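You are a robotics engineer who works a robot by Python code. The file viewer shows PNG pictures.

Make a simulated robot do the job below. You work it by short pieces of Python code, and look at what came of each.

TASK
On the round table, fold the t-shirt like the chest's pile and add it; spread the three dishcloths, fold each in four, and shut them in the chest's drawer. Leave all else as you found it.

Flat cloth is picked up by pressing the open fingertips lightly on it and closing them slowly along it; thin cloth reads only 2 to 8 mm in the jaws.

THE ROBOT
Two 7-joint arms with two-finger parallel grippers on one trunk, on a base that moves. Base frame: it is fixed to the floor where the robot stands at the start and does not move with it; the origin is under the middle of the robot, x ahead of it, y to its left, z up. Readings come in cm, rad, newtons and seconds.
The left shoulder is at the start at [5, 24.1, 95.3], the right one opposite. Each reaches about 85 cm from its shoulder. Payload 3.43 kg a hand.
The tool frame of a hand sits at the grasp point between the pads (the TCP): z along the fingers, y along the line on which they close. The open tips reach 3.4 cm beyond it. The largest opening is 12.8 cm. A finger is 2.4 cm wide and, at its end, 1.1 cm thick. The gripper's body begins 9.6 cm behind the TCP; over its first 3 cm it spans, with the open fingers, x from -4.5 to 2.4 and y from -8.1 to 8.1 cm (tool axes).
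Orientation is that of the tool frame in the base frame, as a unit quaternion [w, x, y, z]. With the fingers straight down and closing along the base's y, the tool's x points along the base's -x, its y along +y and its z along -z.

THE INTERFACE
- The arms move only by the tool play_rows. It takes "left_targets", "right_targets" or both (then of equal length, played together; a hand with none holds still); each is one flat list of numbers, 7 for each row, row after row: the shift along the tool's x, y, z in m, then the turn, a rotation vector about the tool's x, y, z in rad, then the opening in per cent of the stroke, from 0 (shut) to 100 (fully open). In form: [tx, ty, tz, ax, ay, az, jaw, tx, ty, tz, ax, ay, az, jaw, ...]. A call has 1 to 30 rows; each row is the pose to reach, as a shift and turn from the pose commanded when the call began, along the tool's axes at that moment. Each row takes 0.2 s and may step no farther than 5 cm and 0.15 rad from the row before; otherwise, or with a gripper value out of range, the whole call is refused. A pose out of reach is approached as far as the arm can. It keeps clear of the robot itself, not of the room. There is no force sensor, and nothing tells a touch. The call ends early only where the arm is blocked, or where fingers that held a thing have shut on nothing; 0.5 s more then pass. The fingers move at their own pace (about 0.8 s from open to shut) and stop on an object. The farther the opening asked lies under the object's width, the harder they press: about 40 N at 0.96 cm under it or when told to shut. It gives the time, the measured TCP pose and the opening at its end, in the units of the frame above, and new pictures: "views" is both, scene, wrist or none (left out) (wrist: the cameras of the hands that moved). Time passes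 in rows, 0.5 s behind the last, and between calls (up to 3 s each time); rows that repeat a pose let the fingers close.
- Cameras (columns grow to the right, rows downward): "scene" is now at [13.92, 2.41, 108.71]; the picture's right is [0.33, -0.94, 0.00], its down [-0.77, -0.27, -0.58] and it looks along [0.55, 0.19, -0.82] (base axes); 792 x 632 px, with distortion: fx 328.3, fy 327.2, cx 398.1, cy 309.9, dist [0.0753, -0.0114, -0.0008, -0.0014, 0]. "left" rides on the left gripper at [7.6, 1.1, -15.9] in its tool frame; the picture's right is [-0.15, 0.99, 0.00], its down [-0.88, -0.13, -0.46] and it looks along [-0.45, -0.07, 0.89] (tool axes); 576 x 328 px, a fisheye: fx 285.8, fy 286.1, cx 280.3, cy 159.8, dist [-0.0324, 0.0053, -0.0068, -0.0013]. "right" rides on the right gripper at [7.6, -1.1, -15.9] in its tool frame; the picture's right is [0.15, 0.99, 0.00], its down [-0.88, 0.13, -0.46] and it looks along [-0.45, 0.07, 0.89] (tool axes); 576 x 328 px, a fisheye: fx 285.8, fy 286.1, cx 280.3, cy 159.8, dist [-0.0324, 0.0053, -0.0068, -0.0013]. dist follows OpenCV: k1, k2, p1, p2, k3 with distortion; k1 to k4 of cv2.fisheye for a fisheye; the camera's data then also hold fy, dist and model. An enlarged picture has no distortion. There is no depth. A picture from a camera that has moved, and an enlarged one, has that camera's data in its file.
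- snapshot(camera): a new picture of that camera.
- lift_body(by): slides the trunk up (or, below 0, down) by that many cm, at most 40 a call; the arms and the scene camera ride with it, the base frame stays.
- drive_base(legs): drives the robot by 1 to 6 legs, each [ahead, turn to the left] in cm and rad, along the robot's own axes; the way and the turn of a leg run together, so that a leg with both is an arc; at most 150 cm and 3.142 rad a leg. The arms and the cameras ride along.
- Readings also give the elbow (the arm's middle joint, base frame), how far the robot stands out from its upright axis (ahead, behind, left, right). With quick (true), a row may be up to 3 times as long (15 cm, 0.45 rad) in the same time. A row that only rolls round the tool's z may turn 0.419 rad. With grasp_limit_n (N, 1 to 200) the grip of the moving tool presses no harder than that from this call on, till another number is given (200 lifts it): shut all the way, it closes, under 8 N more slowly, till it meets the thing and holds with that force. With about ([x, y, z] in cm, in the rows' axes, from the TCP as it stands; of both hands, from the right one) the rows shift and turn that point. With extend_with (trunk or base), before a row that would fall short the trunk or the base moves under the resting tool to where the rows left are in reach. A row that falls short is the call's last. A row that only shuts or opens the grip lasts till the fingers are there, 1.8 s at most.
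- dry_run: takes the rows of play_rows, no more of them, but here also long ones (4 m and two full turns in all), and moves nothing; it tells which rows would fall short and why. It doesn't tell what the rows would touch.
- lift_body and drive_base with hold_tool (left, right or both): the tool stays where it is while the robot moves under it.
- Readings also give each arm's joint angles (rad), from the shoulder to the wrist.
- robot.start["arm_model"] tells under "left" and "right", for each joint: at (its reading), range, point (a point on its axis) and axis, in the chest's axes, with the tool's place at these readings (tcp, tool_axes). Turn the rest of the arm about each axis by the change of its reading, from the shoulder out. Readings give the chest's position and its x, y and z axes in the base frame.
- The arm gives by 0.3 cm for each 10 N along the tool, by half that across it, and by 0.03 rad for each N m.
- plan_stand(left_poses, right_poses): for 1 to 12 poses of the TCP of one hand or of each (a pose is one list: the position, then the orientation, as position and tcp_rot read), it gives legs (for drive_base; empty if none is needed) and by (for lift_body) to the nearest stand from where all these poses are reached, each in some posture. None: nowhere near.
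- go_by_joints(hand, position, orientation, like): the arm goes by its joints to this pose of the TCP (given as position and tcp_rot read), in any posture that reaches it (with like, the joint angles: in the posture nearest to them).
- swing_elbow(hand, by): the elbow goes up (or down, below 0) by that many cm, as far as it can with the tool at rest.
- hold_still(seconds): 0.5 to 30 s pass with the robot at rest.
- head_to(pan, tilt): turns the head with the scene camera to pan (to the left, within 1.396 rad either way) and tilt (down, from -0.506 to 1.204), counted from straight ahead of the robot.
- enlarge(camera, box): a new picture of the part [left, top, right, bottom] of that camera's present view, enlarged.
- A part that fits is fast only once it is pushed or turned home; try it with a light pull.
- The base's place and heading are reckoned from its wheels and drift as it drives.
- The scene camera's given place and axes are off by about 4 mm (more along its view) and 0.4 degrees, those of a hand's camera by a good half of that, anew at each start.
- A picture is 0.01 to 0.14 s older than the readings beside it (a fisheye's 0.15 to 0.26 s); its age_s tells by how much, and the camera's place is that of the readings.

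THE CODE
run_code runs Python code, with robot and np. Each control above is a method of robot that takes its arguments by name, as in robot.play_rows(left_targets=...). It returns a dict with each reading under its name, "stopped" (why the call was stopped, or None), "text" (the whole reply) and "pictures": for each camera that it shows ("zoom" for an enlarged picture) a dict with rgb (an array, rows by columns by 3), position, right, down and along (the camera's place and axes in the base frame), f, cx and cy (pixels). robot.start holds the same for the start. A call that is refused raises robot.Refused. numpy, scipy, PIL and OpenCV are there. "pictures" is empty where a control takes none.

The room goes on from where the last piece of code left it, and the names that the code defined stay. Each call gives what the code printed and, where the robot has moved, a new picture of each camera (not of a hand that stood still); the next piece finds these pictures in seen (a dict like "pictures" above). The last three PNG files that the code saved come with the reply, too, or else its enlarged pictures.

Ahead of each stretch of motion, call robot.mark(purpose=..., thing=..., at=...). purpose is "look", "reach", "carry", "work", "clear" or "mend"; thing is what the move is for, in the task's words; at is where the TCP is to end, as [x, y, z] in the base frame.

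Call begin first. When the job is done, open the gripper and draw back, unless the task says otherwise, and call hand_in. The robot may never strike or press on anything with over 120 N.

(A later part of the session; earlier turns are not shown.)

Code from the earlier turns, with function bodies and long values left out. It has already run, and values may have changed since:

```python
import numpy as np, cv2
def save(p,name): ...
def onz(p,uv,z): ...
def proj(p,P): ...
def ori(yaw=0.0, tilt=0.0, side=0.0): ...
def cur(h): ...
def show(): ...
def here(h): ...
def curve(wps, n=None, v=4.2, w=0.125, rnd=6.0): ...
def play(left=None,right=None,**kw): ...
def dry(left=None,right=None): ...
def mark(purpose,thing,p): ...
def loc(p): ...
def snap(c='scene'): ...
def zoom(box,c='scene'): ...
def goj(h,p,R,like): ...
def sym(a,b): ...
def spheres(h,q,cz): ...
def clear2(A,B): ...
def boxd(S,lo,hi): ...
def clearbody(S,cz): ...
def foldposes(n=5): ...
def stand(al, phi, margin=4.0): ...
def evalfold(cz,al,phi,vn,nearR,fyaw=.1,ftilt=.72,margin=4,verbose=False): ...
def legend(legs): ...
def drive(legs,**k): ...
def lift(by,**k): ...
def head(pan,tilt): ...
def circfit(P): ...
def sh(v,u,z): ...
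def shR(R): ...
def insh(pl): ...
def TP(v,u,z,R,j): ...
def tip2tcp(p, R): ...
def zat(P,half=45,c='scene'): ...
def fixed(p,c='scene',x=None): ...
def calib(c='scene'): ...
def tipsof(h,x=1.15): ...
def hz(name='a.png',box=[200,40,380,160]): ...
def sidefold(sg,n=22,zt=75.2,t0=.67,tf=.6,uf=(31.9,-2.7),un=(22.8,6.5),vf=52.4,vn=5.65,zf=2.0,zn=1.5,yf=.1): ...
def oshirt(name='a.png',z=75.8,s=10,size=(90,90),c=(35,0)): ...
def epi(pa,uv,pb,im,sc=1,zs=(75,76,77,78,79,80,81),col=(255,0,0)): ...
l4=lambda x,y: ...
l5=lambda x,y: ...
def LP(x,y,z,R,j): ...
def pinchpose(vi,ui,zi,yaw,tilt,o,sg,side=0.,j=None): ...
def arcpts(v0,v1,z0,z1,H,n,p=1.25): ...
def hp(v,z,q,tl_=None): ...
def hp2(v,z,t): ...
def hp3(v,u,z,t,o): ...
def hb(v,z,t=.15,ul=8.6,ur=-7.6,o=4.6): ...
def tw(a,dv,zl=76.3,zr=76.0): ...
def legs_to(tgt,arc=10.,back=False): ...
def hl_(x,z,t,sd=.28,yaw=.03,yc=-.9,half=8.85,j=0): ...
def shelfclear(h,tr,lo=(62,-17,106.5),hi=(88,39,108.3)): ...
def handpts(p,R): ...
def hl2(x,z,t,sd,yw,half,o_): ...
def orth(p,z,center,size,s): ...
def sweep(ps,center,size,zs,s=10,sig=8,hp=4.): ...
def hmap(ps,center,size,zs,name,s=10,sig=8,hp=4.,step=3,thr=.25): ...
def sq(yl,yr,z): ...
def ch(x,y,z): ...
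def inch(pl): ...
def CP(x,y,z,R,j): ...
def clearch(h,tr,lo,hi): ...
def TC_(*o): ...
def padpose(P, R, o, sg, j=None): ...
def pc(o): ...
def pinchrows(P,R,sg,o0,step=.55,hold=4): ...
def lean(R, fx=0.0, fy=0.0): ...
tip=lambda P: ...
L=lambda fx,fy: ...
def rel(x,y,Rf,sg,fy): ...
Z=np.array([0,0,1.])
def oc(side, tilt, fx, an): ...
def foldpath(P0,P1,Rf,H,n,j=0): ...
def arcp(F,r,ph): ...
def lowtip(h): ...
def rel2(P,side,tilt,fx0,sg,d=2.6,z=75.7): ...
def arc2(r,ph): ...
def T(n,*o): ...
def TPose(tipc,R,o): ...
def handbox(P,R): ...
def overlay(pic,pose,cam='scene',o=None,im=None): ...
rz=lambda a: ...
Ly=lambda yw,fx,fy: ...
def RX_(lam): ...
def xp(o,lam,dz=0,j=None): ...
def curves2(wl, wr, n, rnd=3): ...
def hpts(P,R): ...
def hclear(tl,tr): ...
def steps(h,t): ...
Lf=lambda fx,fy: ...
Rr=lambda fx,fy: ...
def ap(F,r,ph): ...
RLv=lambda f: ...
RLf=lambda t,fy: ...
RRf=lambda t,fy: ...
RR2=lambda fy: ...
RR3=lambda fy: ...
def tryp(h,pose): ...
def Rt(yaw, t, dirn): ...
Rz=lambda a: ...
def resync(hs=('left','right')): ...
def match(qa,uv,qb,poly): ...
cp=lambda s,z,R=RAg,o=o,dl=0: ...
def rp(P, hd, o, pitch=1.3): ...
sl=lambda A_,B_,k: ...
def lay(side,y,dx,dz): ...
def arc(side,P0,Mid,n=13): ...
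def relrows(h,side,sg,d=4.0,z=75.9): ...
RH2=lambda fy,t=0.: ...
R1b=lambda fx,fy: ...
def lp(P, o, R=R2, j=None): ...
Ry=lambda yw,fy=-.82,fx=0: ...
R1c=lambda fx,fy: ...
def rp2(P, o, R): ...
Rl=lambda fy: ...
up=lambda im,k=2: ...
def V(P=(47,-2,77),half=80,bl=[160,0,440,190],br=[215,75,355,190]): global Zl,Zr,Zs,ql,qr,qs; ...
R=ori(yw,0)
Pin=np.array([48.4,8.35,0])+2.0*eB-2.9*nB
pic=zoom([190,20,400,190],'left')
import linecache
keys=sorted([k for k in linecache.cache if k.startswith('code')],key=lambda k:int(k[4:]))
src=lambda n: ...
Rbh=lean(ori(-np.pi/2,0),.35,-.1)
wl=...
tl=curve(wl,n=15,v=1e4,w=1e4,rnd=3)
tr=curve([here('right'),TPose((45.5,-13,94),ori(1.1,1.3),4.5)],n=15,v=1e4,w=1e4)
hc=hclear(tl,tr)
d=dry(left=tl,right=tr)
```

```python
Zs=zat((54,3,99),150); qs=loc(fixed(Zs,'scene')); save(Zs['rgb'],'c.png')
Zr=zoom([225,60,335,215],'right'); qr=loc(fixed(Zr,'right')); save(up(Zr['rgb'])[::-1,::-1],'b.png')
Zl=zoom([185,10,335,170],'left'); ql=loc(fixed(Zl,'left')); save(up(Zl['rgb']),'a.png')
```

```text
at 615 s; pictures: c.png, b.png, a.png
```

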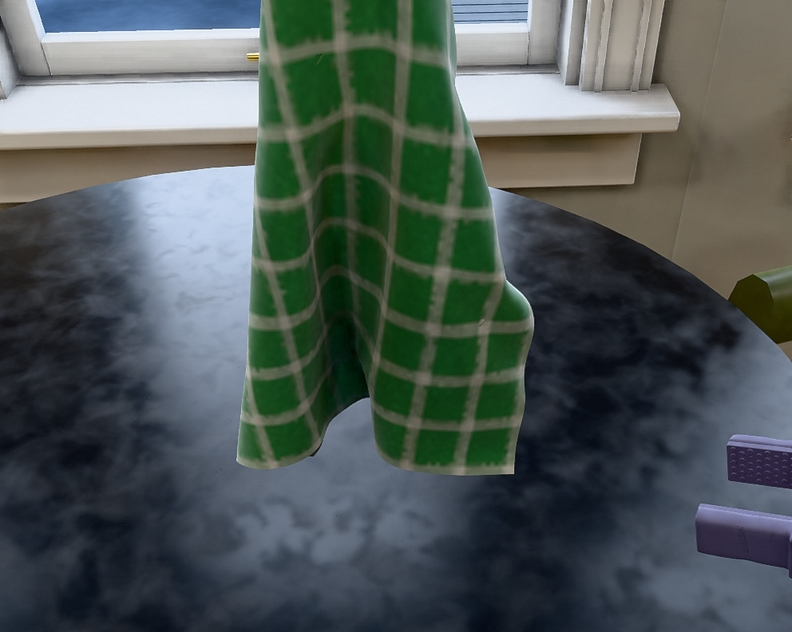

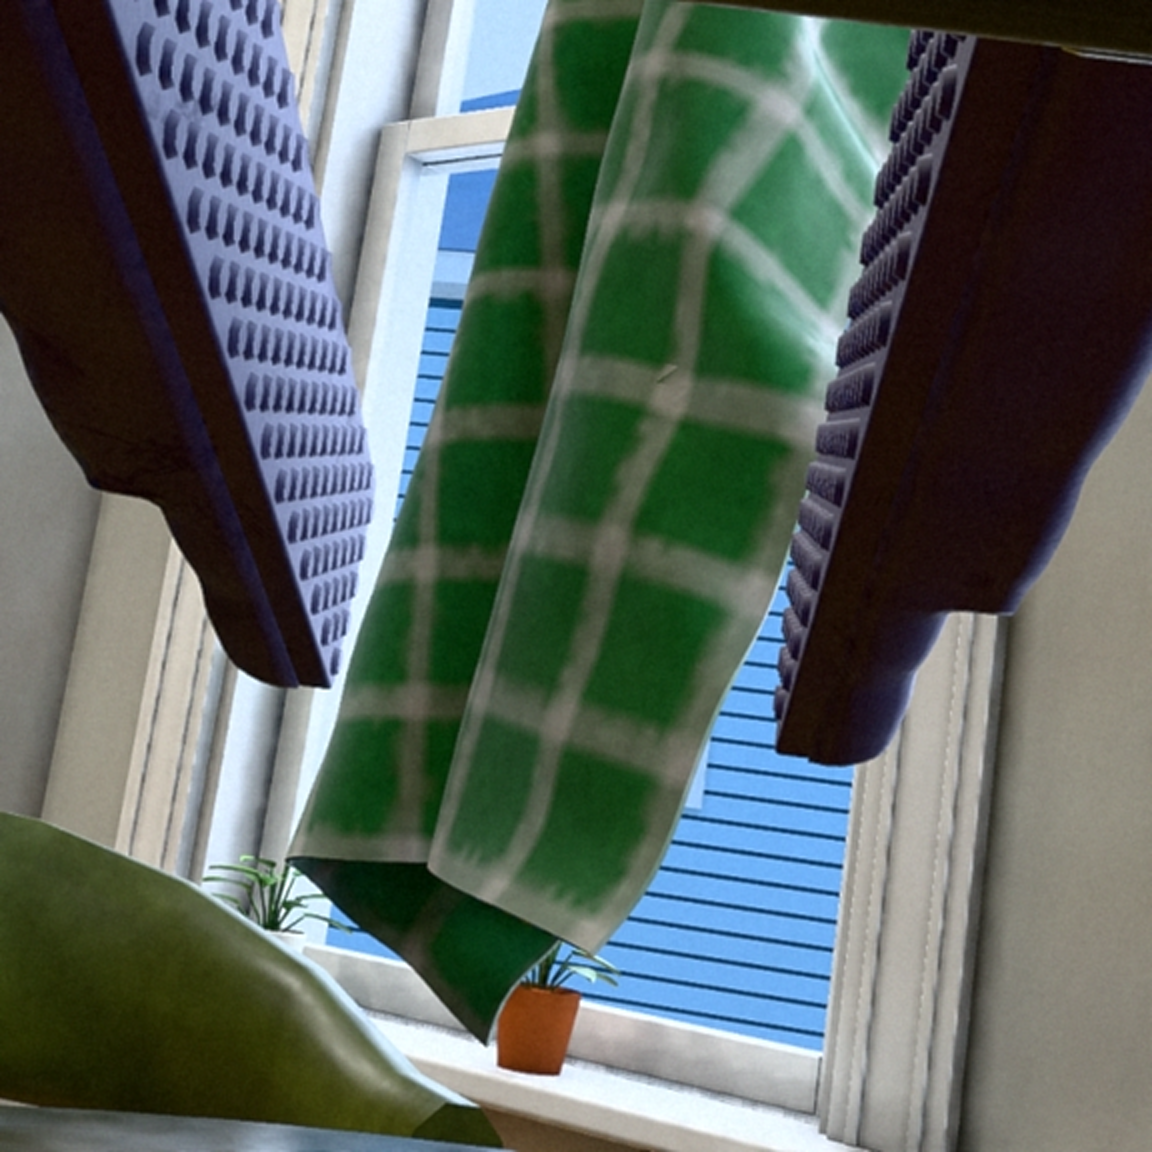

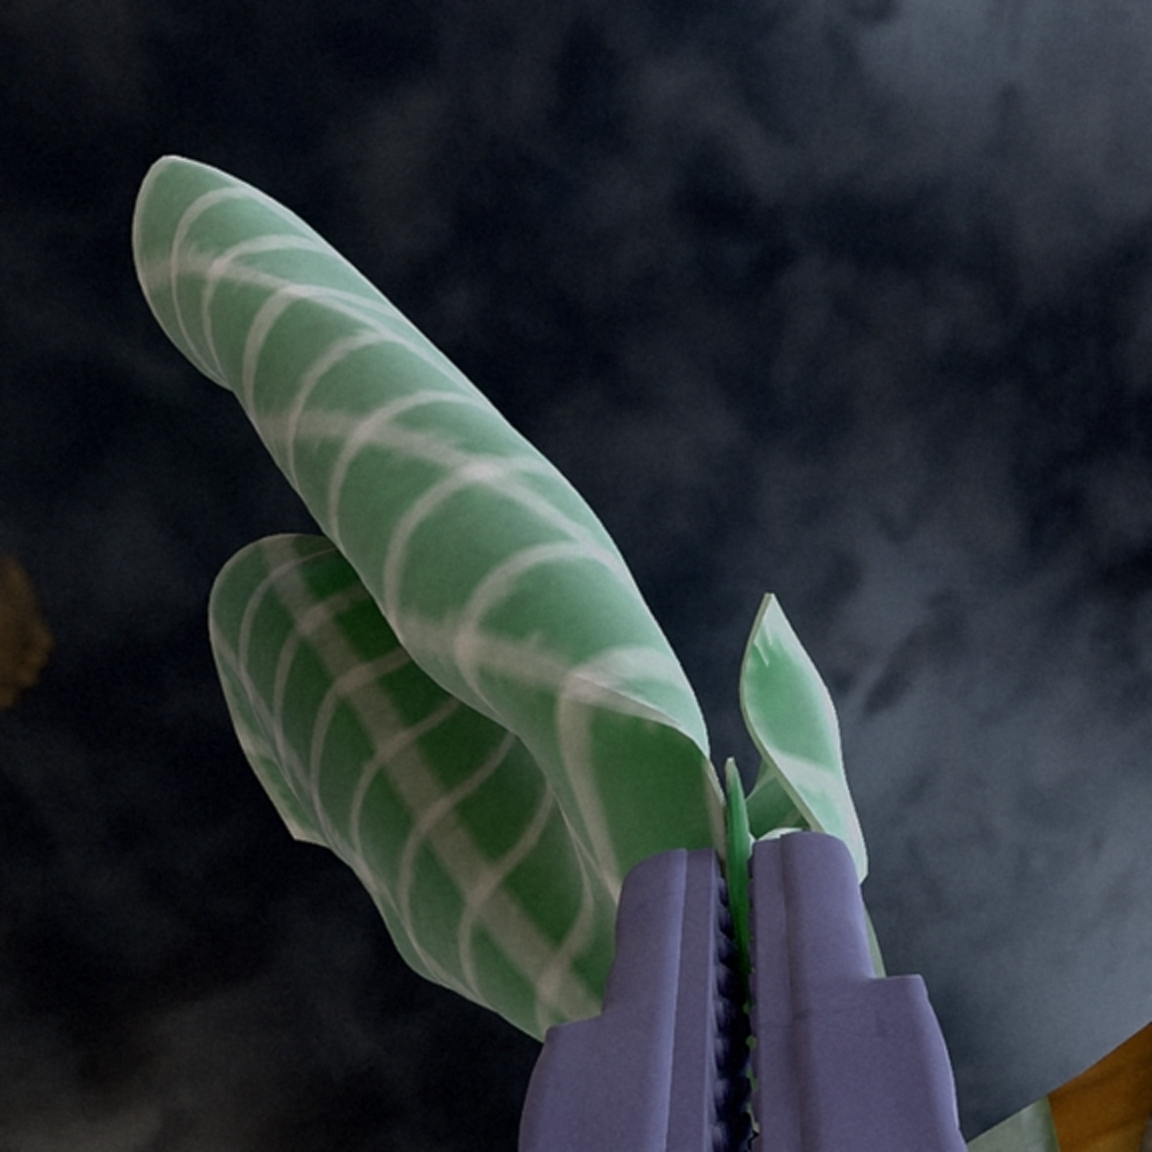

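```python
fl=lambda u,v:((1152-u)/2,(1152-v)/2)
G=T('G',(qs,(514,474)),(qr,fl(595,950)),(ql,(147.5,419)))
HA=T('HA?',(qs,(315,456)),(qr,fl(488,1045)))
T('lobeL',(qs,(238,461)),(ql,(85,78)))
T('lobeL2',(qs,(275,467)),(qr,fl(288,858)))
T('tick',(qs,(482,323)),(qr,fl(667,374)))
print('HA in left',proj(ql,HA)*2)
for z in (84,86,88,90,92,94,98): P=onz(ql,(385,297),z); print(z,P.round(1),proj(qs,P).round(0),(1152-2*proj(qr,P)).round(0),np.linalg.norm(P-tip(here('left'))).round(1))
```

```text
G [50.78 -3.33 89.99] [0.17, 0.14, 0.06]
HA? [54.69  8.9  87.18] [0.06, 0.06]
lobeL [52.27 12.72 89.28] [0.23, 0.23]
lobeL2 [50.27 10.32 90.46] [0.17, 0.17]
tick [51.76 -1.24 99.53] [0.02, 0.02]
HA in left [300.974 301.431]
84 [67. -2. 84.] [484. 373.] [1319. 1380.] 36.6
86 [66.3 -1.4 86. ] [476. 357.] [1269. 1253.] 34.4
88 [65.6 -0.7 88. ] [467. 341.] [1222. 1130.] 32.2
90 [64.8 -0.1 90. ] [458. 323.] [1176. 1011.] 30.0
92 [64.1  0.6 92. ] [449. 305.] [1131.  897.] 27.8
94 [63.4  1.2 94. ] [438. 285.] [1089.  787.] 25.6
98 [61.9  2.6 98. ] [415. 240.] [1008.  578.] 21.2
at 615 s; pictures: none, as the robot has not moved
```

```python
Z1=zoom([250,10,470,186]); q1=loc(fixed(Z1,'scene')); save(Z1['rgb'],'a.png')
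Z2=zoom([180,20,560,320]); q2=loc(fixed(Z2,'scene')); save(Z2['rgb'],'b.png')
Z3=zoom([255,70,325,140],'left'); save(up(Z3['rgb']),'c.png')
```

```text
at 616 s; pictures: a.png, b.png, c.png
```

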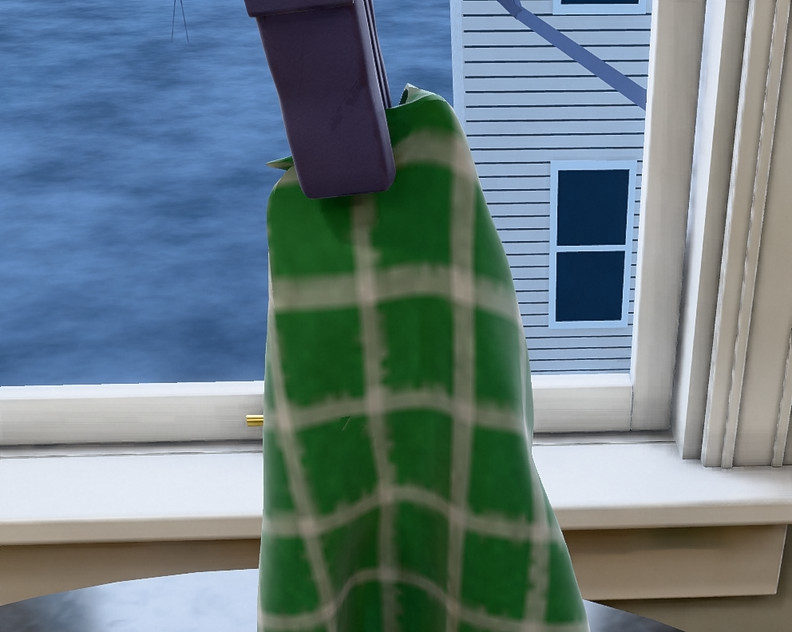

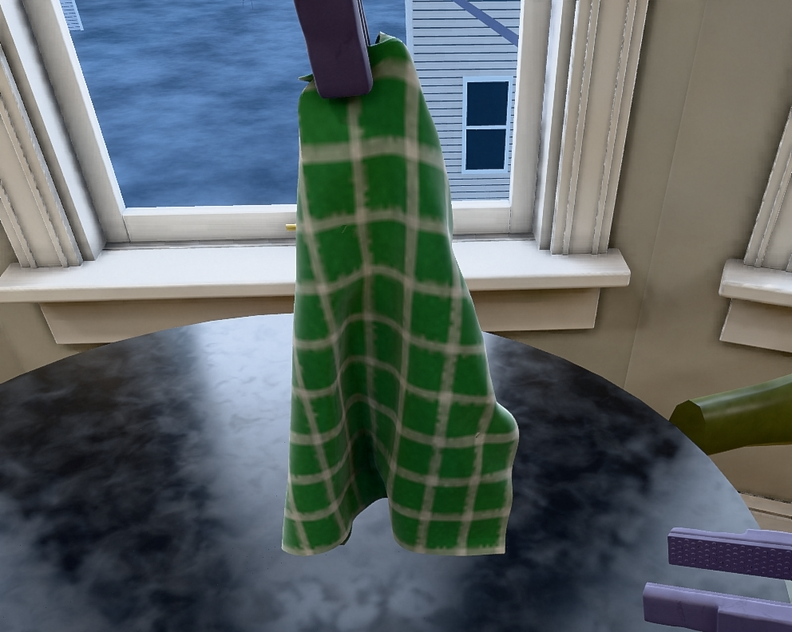

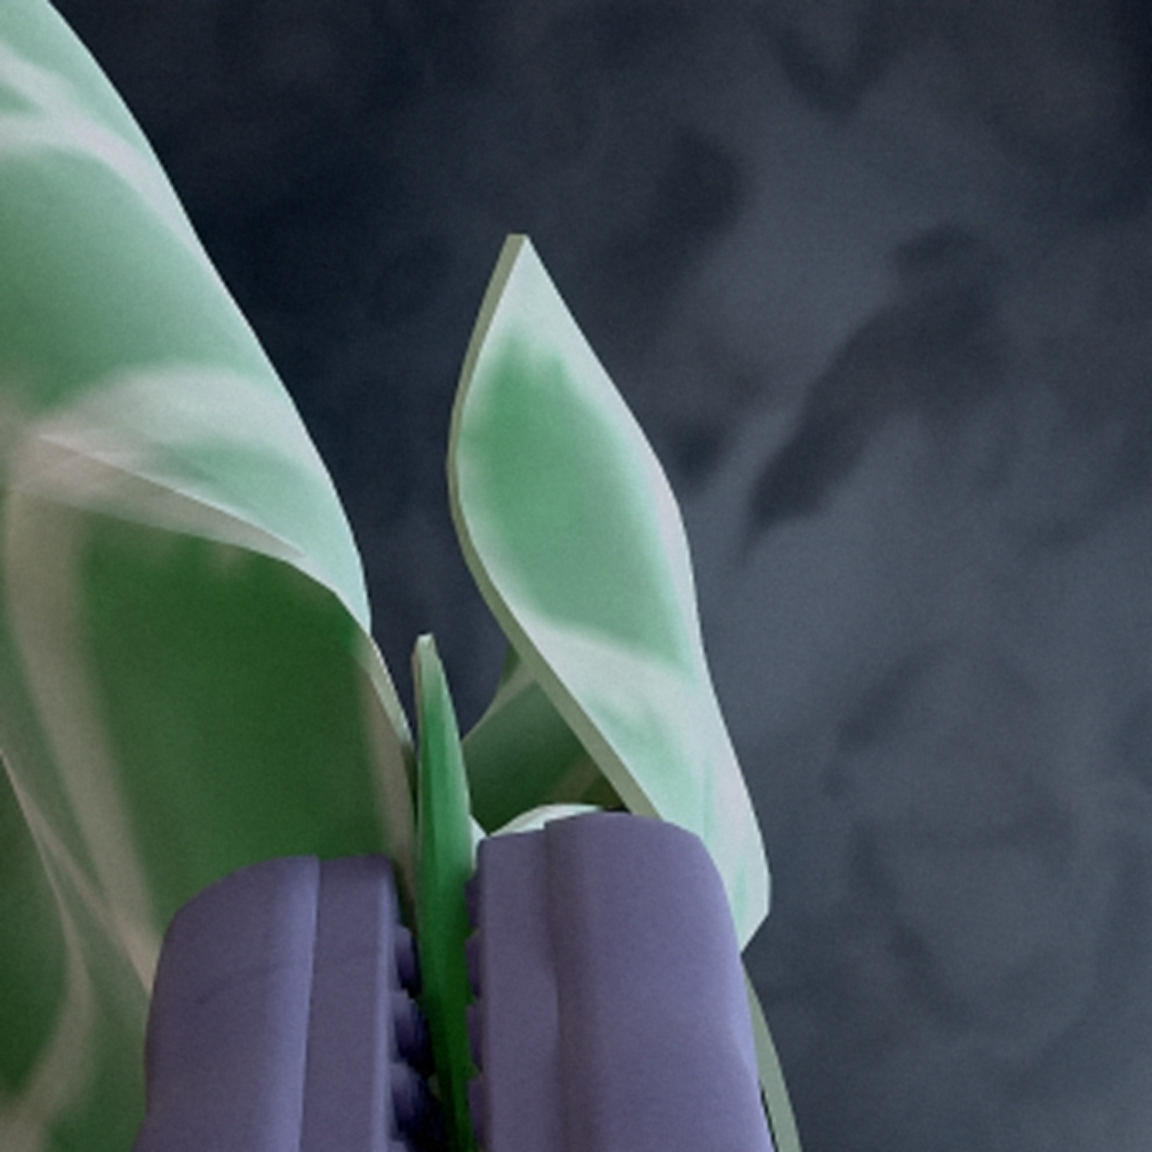

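```python
pts={}
for n,a,b in [('G',(514,474),(595,950)),('c1b',(460,470),(497,885)),('c1r1',(467,424),(560,717)),('c1r2',(474,380),(608,545)),('c0r1',(517,422),(690,770)),('c0r2',(523,376),(762,590)),('c2r1',(418,420),(478,700)),('c2r2',(424,378),(520,535))]:
    pts[n]=T(n,(qs,a),(qr,fl(*b)))
A=np.array(list(pts.values())); u,s_,vt=np.linalg.svd(A-A.mean(0)); print(vt[2],s_)
print([onz(ql,(u/2,v/2),90).round(1) for u,v in [(295,838),(240,740),(208,610),(280,535)]])
```

```text
G [50.72 -3.36 90.02] [0.15, 0.15]
c1b [50.33 -0.24 90.67] [0.13, 0.13]
c1r1 [50.93 -0.58 93.54] [0.06, 0.06]
c1r2 [51.19 -0.93 96.44] [0.1, 0.1]
c0r1 [51.93 -3.41 92.88] [0.12, 0.12]
c0r2 [52.59 -3.65 95.73] [0.22, 0.22]
c2r1 [50.65  2.12 93.86] [0.1, 0.1]
c2r2 [50.75  1.71 96.78] [0.01, 0.01]
[ 0.943  0.275 -0.186] [7.285 5.578 0.787]
[array([50.8, -3.3, 90. ]), array([50.2, -0.4, 90. ]), array([50.3,  2.9, 90. ]), array([52.5,  4.3, 90. ])]
at 616 s; pictures: none, as the robot has not moved
```

```python
Rg=ori(1.75,1.3); Tg=np.array([50.95,-0.55,92.35])
tr=curve([here('right'),TPose(Tg-Rg[:,2]*8.5,ori(1.62,1.3),4.6),TPose(Tg-Rg[:,2]*4,Rg,4.6),TPose(Tg,Rg,4.2)],v=2.6,w=.12,rnd=2)
print(len(tr),steps('right',tr)); d=dry(right=tr)
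if 'every row' in d['text']:
    mark('reach','green dishcloth corner',tr[-1][0]); r=play(right=tr); show()
    V((51,-2,93),45,bl=[190,60,300,170],br=[215,70,365,220])
```

```text
9 (np.float64(2.4), 0.109)
every row is in reach
left loc [ 52.792   5.378 120.71 ] err [-0.04   0.037  0.033] rerr 0.006 open 0.28 q [2.068, 0.253, -1.312, 1.196, 1.653, -1.813, -0.574] elb [ 31.196  29.872 127.51 ]
right loc [51.491 -3.718 93.24 ] err [-0.043  0.055 -0.019] rerr 0.005 open 4.19 q [1.086, 0.588, -1.143, 1.211, 2.435, -1.215, -1.484] elb [ 28.751 -39.954 100.8  ]
t 618.2 rob [ 5.81  35.4    1.162] chest z 112.52 out [61.0, 28.0, 37.0, 47.0]
at 618 s; pictures: scene, right, a.png, b.png, c.png
```

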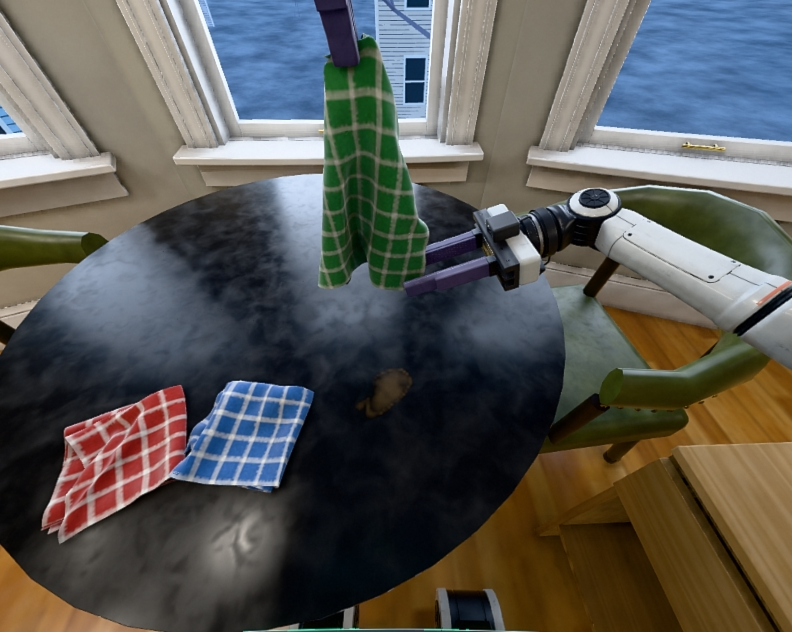

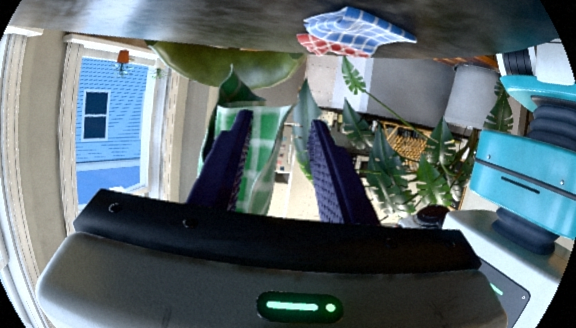

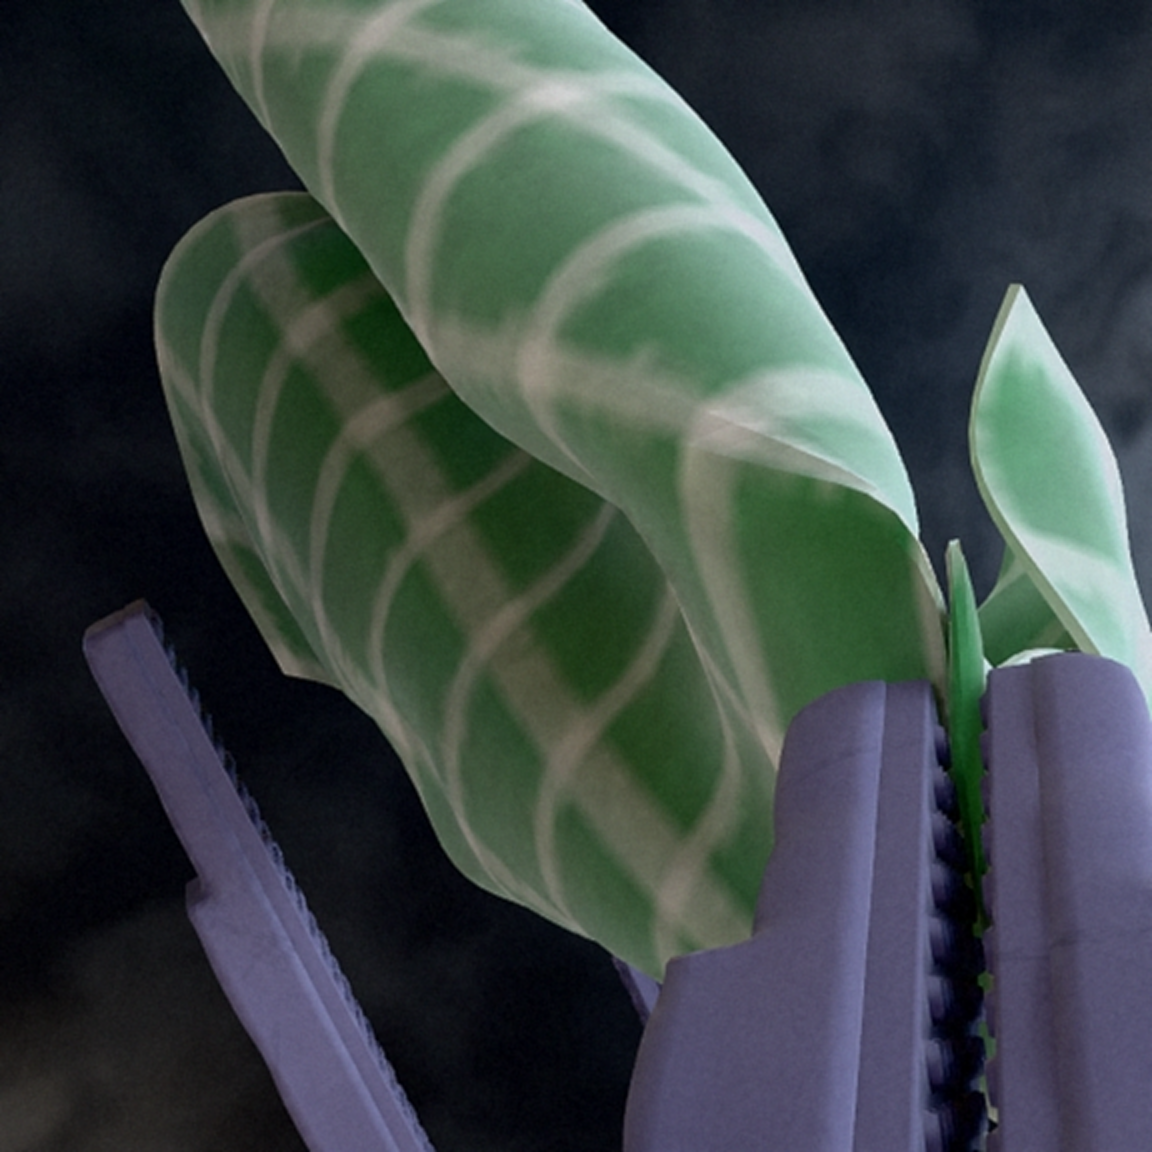

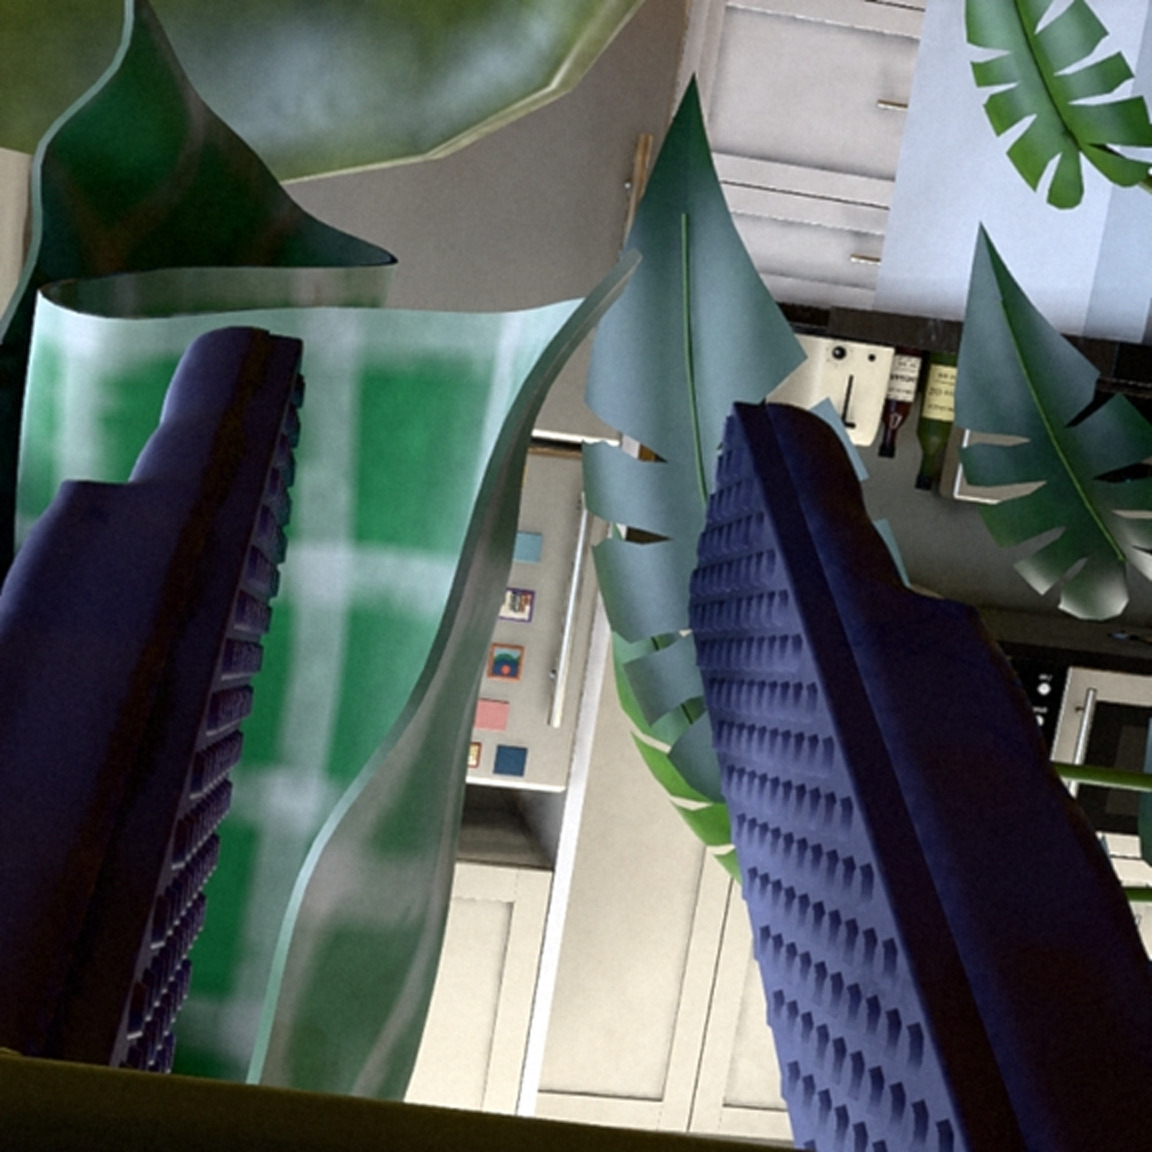

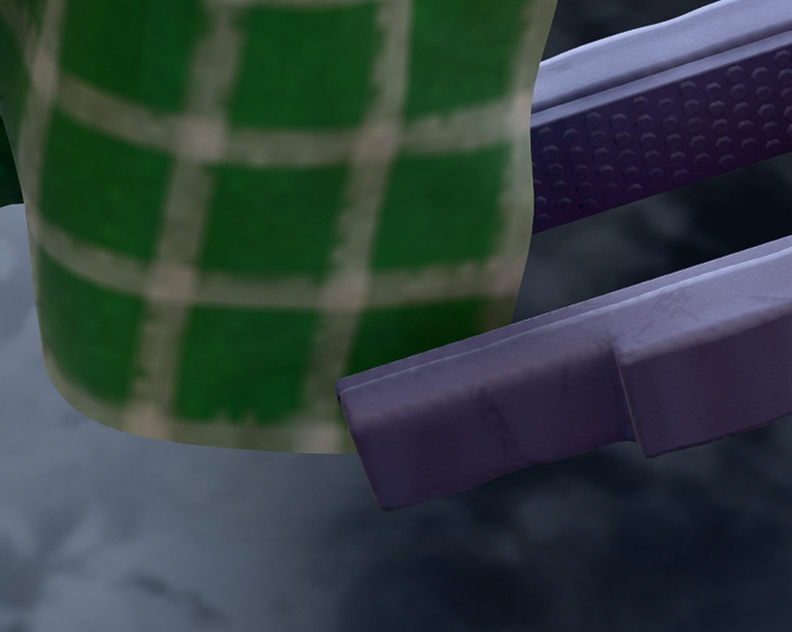

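```python
p_=TPose(Tg+Rg[:,2]*.15+[.1,0,0],Rg,0)
tr=[TPose(Tg+Rg[:,2]*.1,Rg,2.6),TPose(Tg+Rg[:,2]*.15,Rg,1.3)]+[p_]*3
mark('reach','green dishcloth corner',p_[0]); r=play(right=tr); show()
V((52,0,100),130,bl=[180,20,340,180],br=[215,70,365,220])
```

```text
left loc [ 52.792   5.378 120.72 ] err [-0.044  0.046  0.043] rerr 0.006 open 0.28 q [2.068, 0.253, -1.312, 1.196, 1.653, -1.813, -0.574] elb [ 31.2    29.863 127.51 ]
right loc [51.601 -3.595 93.23 ] err [-0.007  0.037  0.011] rerr 0.005 open 0.18 q [1.087, 0.583, -1.141, 1.206, 2.433, -1.216, -1.484] elb [ 28.807 -39.831 100.7  ]
t 619.4 rob [ 5.8   35.4    1.162] chest z 112.52 out [61.0, 28.0, 37.0, 47.0]
at 620 s; pictures: scene, right, a.png, b.png, c.png
```

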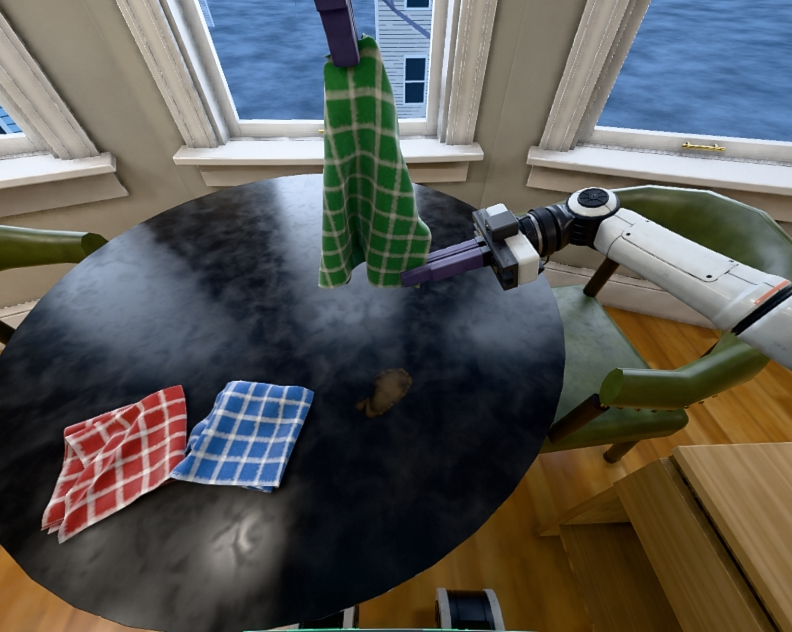

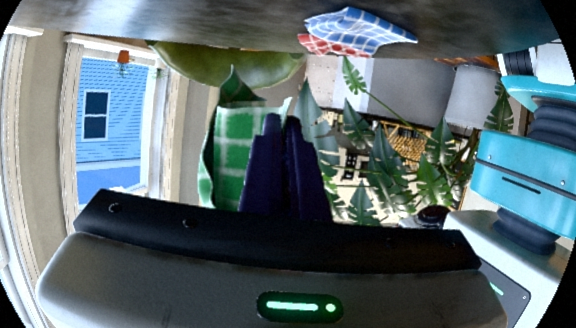

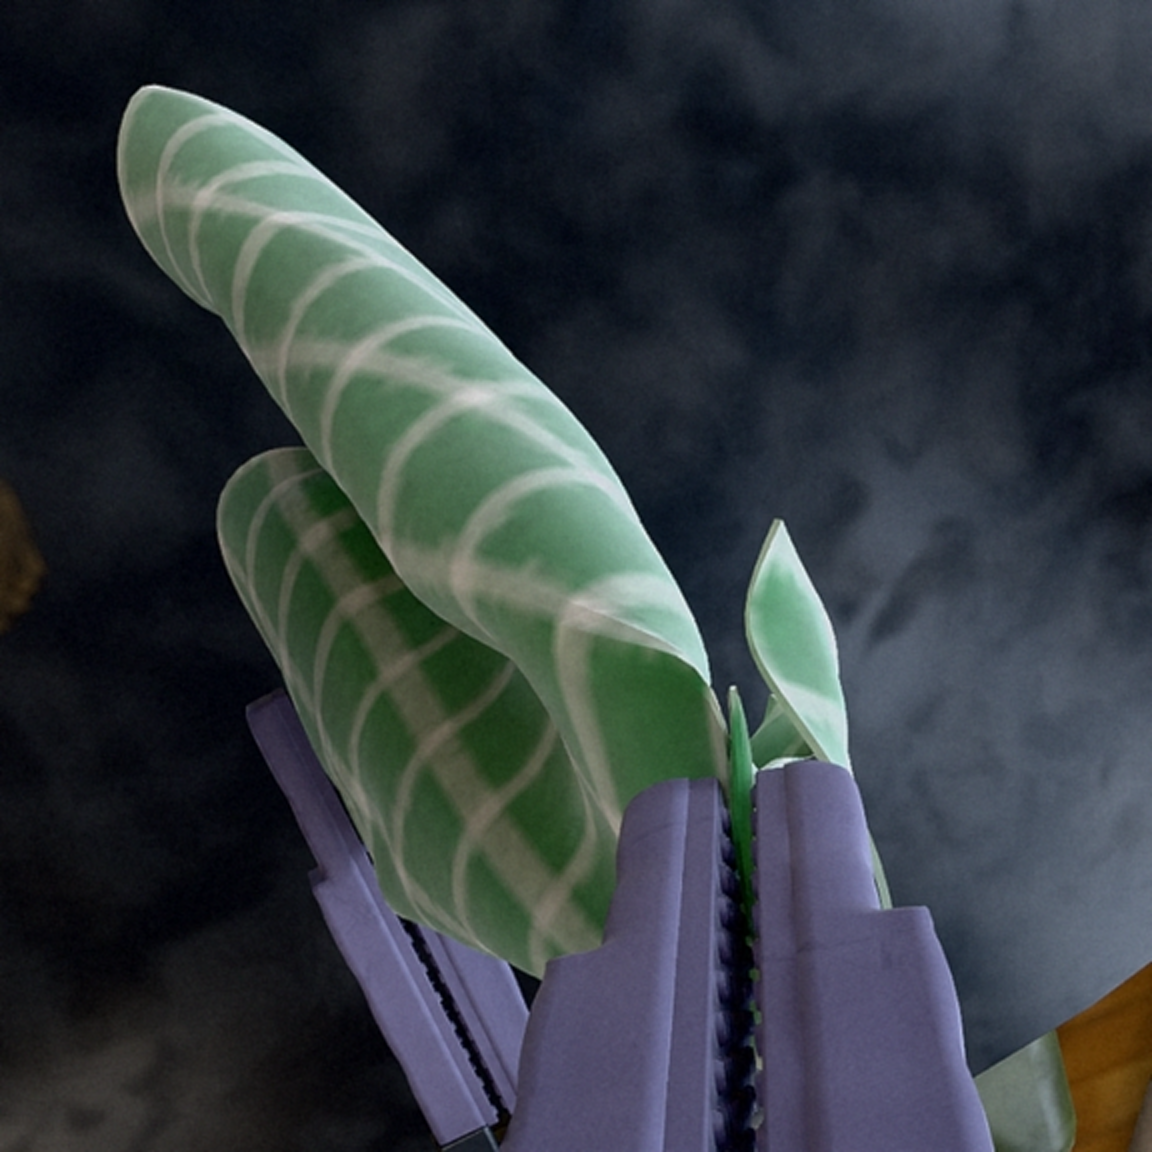

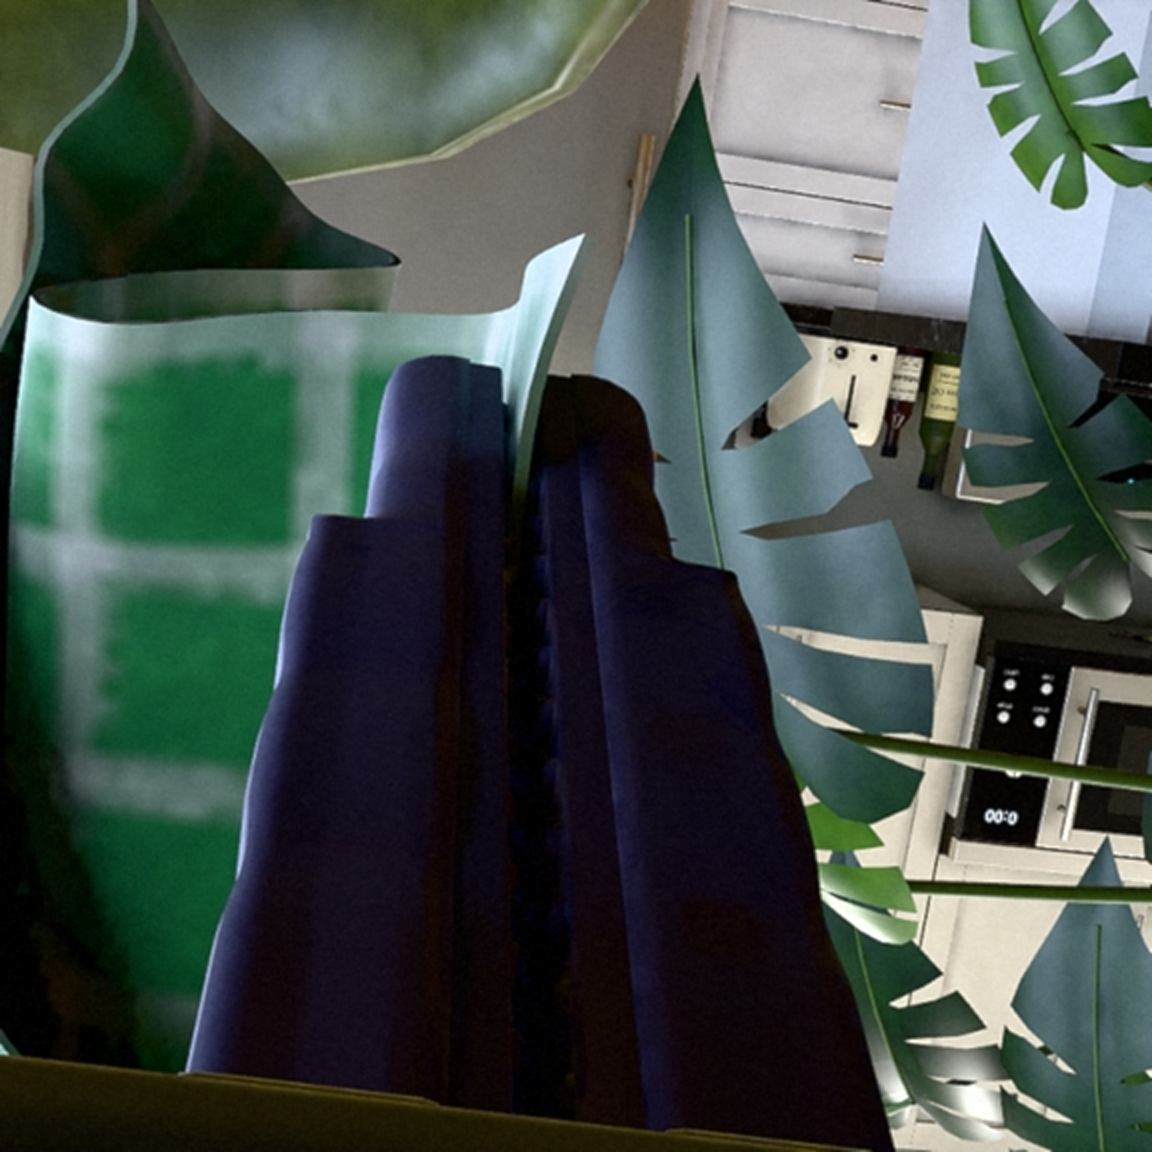

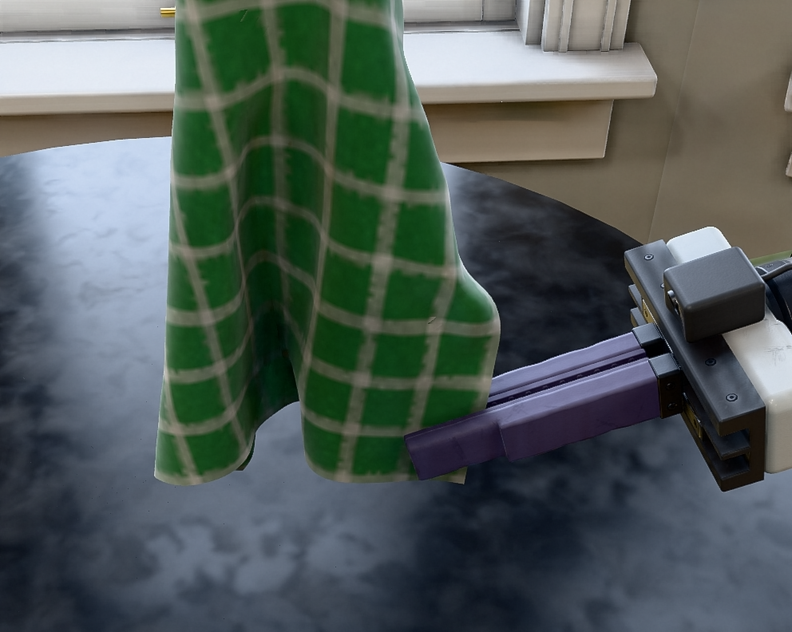

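```python
Rl1=oc(1,0.5,0.1,0); Rr1=oc(-1,0.25,0.1,0); Rl0=here('left')[1]; Rr0=here('right')[1]
a0,b0=tip(here('left')),tip(here('right')); a1,b1=np.array([45,7,103.]),np.array([45,-17.5,103.])
tl=[];tr=[]
for k in np.linspace(0,1,13)[1:]:
    k=.6*k+.4*(1-np.cos(np.pi*k))/2
    m=(a0+b0)/2*(1-k)+(a1+b1)/2*k; d_=(a0-b0)*(1-k)+(a1-b1)*k; d_*=np.interp(k,[0,.2,1],[25.8,24.6,24.5])/np.linalg.norm(d_)
    tl.append(TPose(m+d_/2,sl(Rl0,Rl1,k),0)); tr.append(TPose(m-d_/2,sl(Rr0,Rr1,k),0))
hc=hclear(tl,tr); print(steps('left',tl),steps('right',tr),hc); d=dry(left=tl,right=tr)
if min(hc)>=2.5 and 'every row' in d['text']:
    mark('mend','green dishcloth',tl[-1][0]); r=play(left=tl,right=tr); show()
    V((45,-3,94),190,bl=[160,20,420,280],br=[160,20,420,280])
```

```text
(np.float64(2.11), 0.048) (np.float64(2.52), 0.11) [22.6, 22.3, 22.1, 22.5, 23.2, 24.0, 24.5, 24.5, 24.5, 24.5, 24.5, 24.2]
every row is in reach
left loc [ 44.667   8.637 106.   ] err [-0.035  0.007  0.031] rerr 0.001 open 0.28 q [1.623, 0.747, -1.176, 1.817, 1.857, -1.484, -0.461] elb [ 28.595  43.676 114.5  ]
right loc [ 44.637 -18.261 106.3  ] err [-0.034  0.08   0.022] rerr 0.008 open 0.18 q [1.834, 0.866, -1.374, 1.792, 1.895, -1.651, -0.572] elb [ 25.389 -46.532 118.4  ]
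t 622.8 rob [ 5.81  35.4    1.162] chest z 112.44 out [51.0, 28.0, 51.0, 53.0]
at 623 s; pictures: scene, right, left, a.png, b.png, c.png
```

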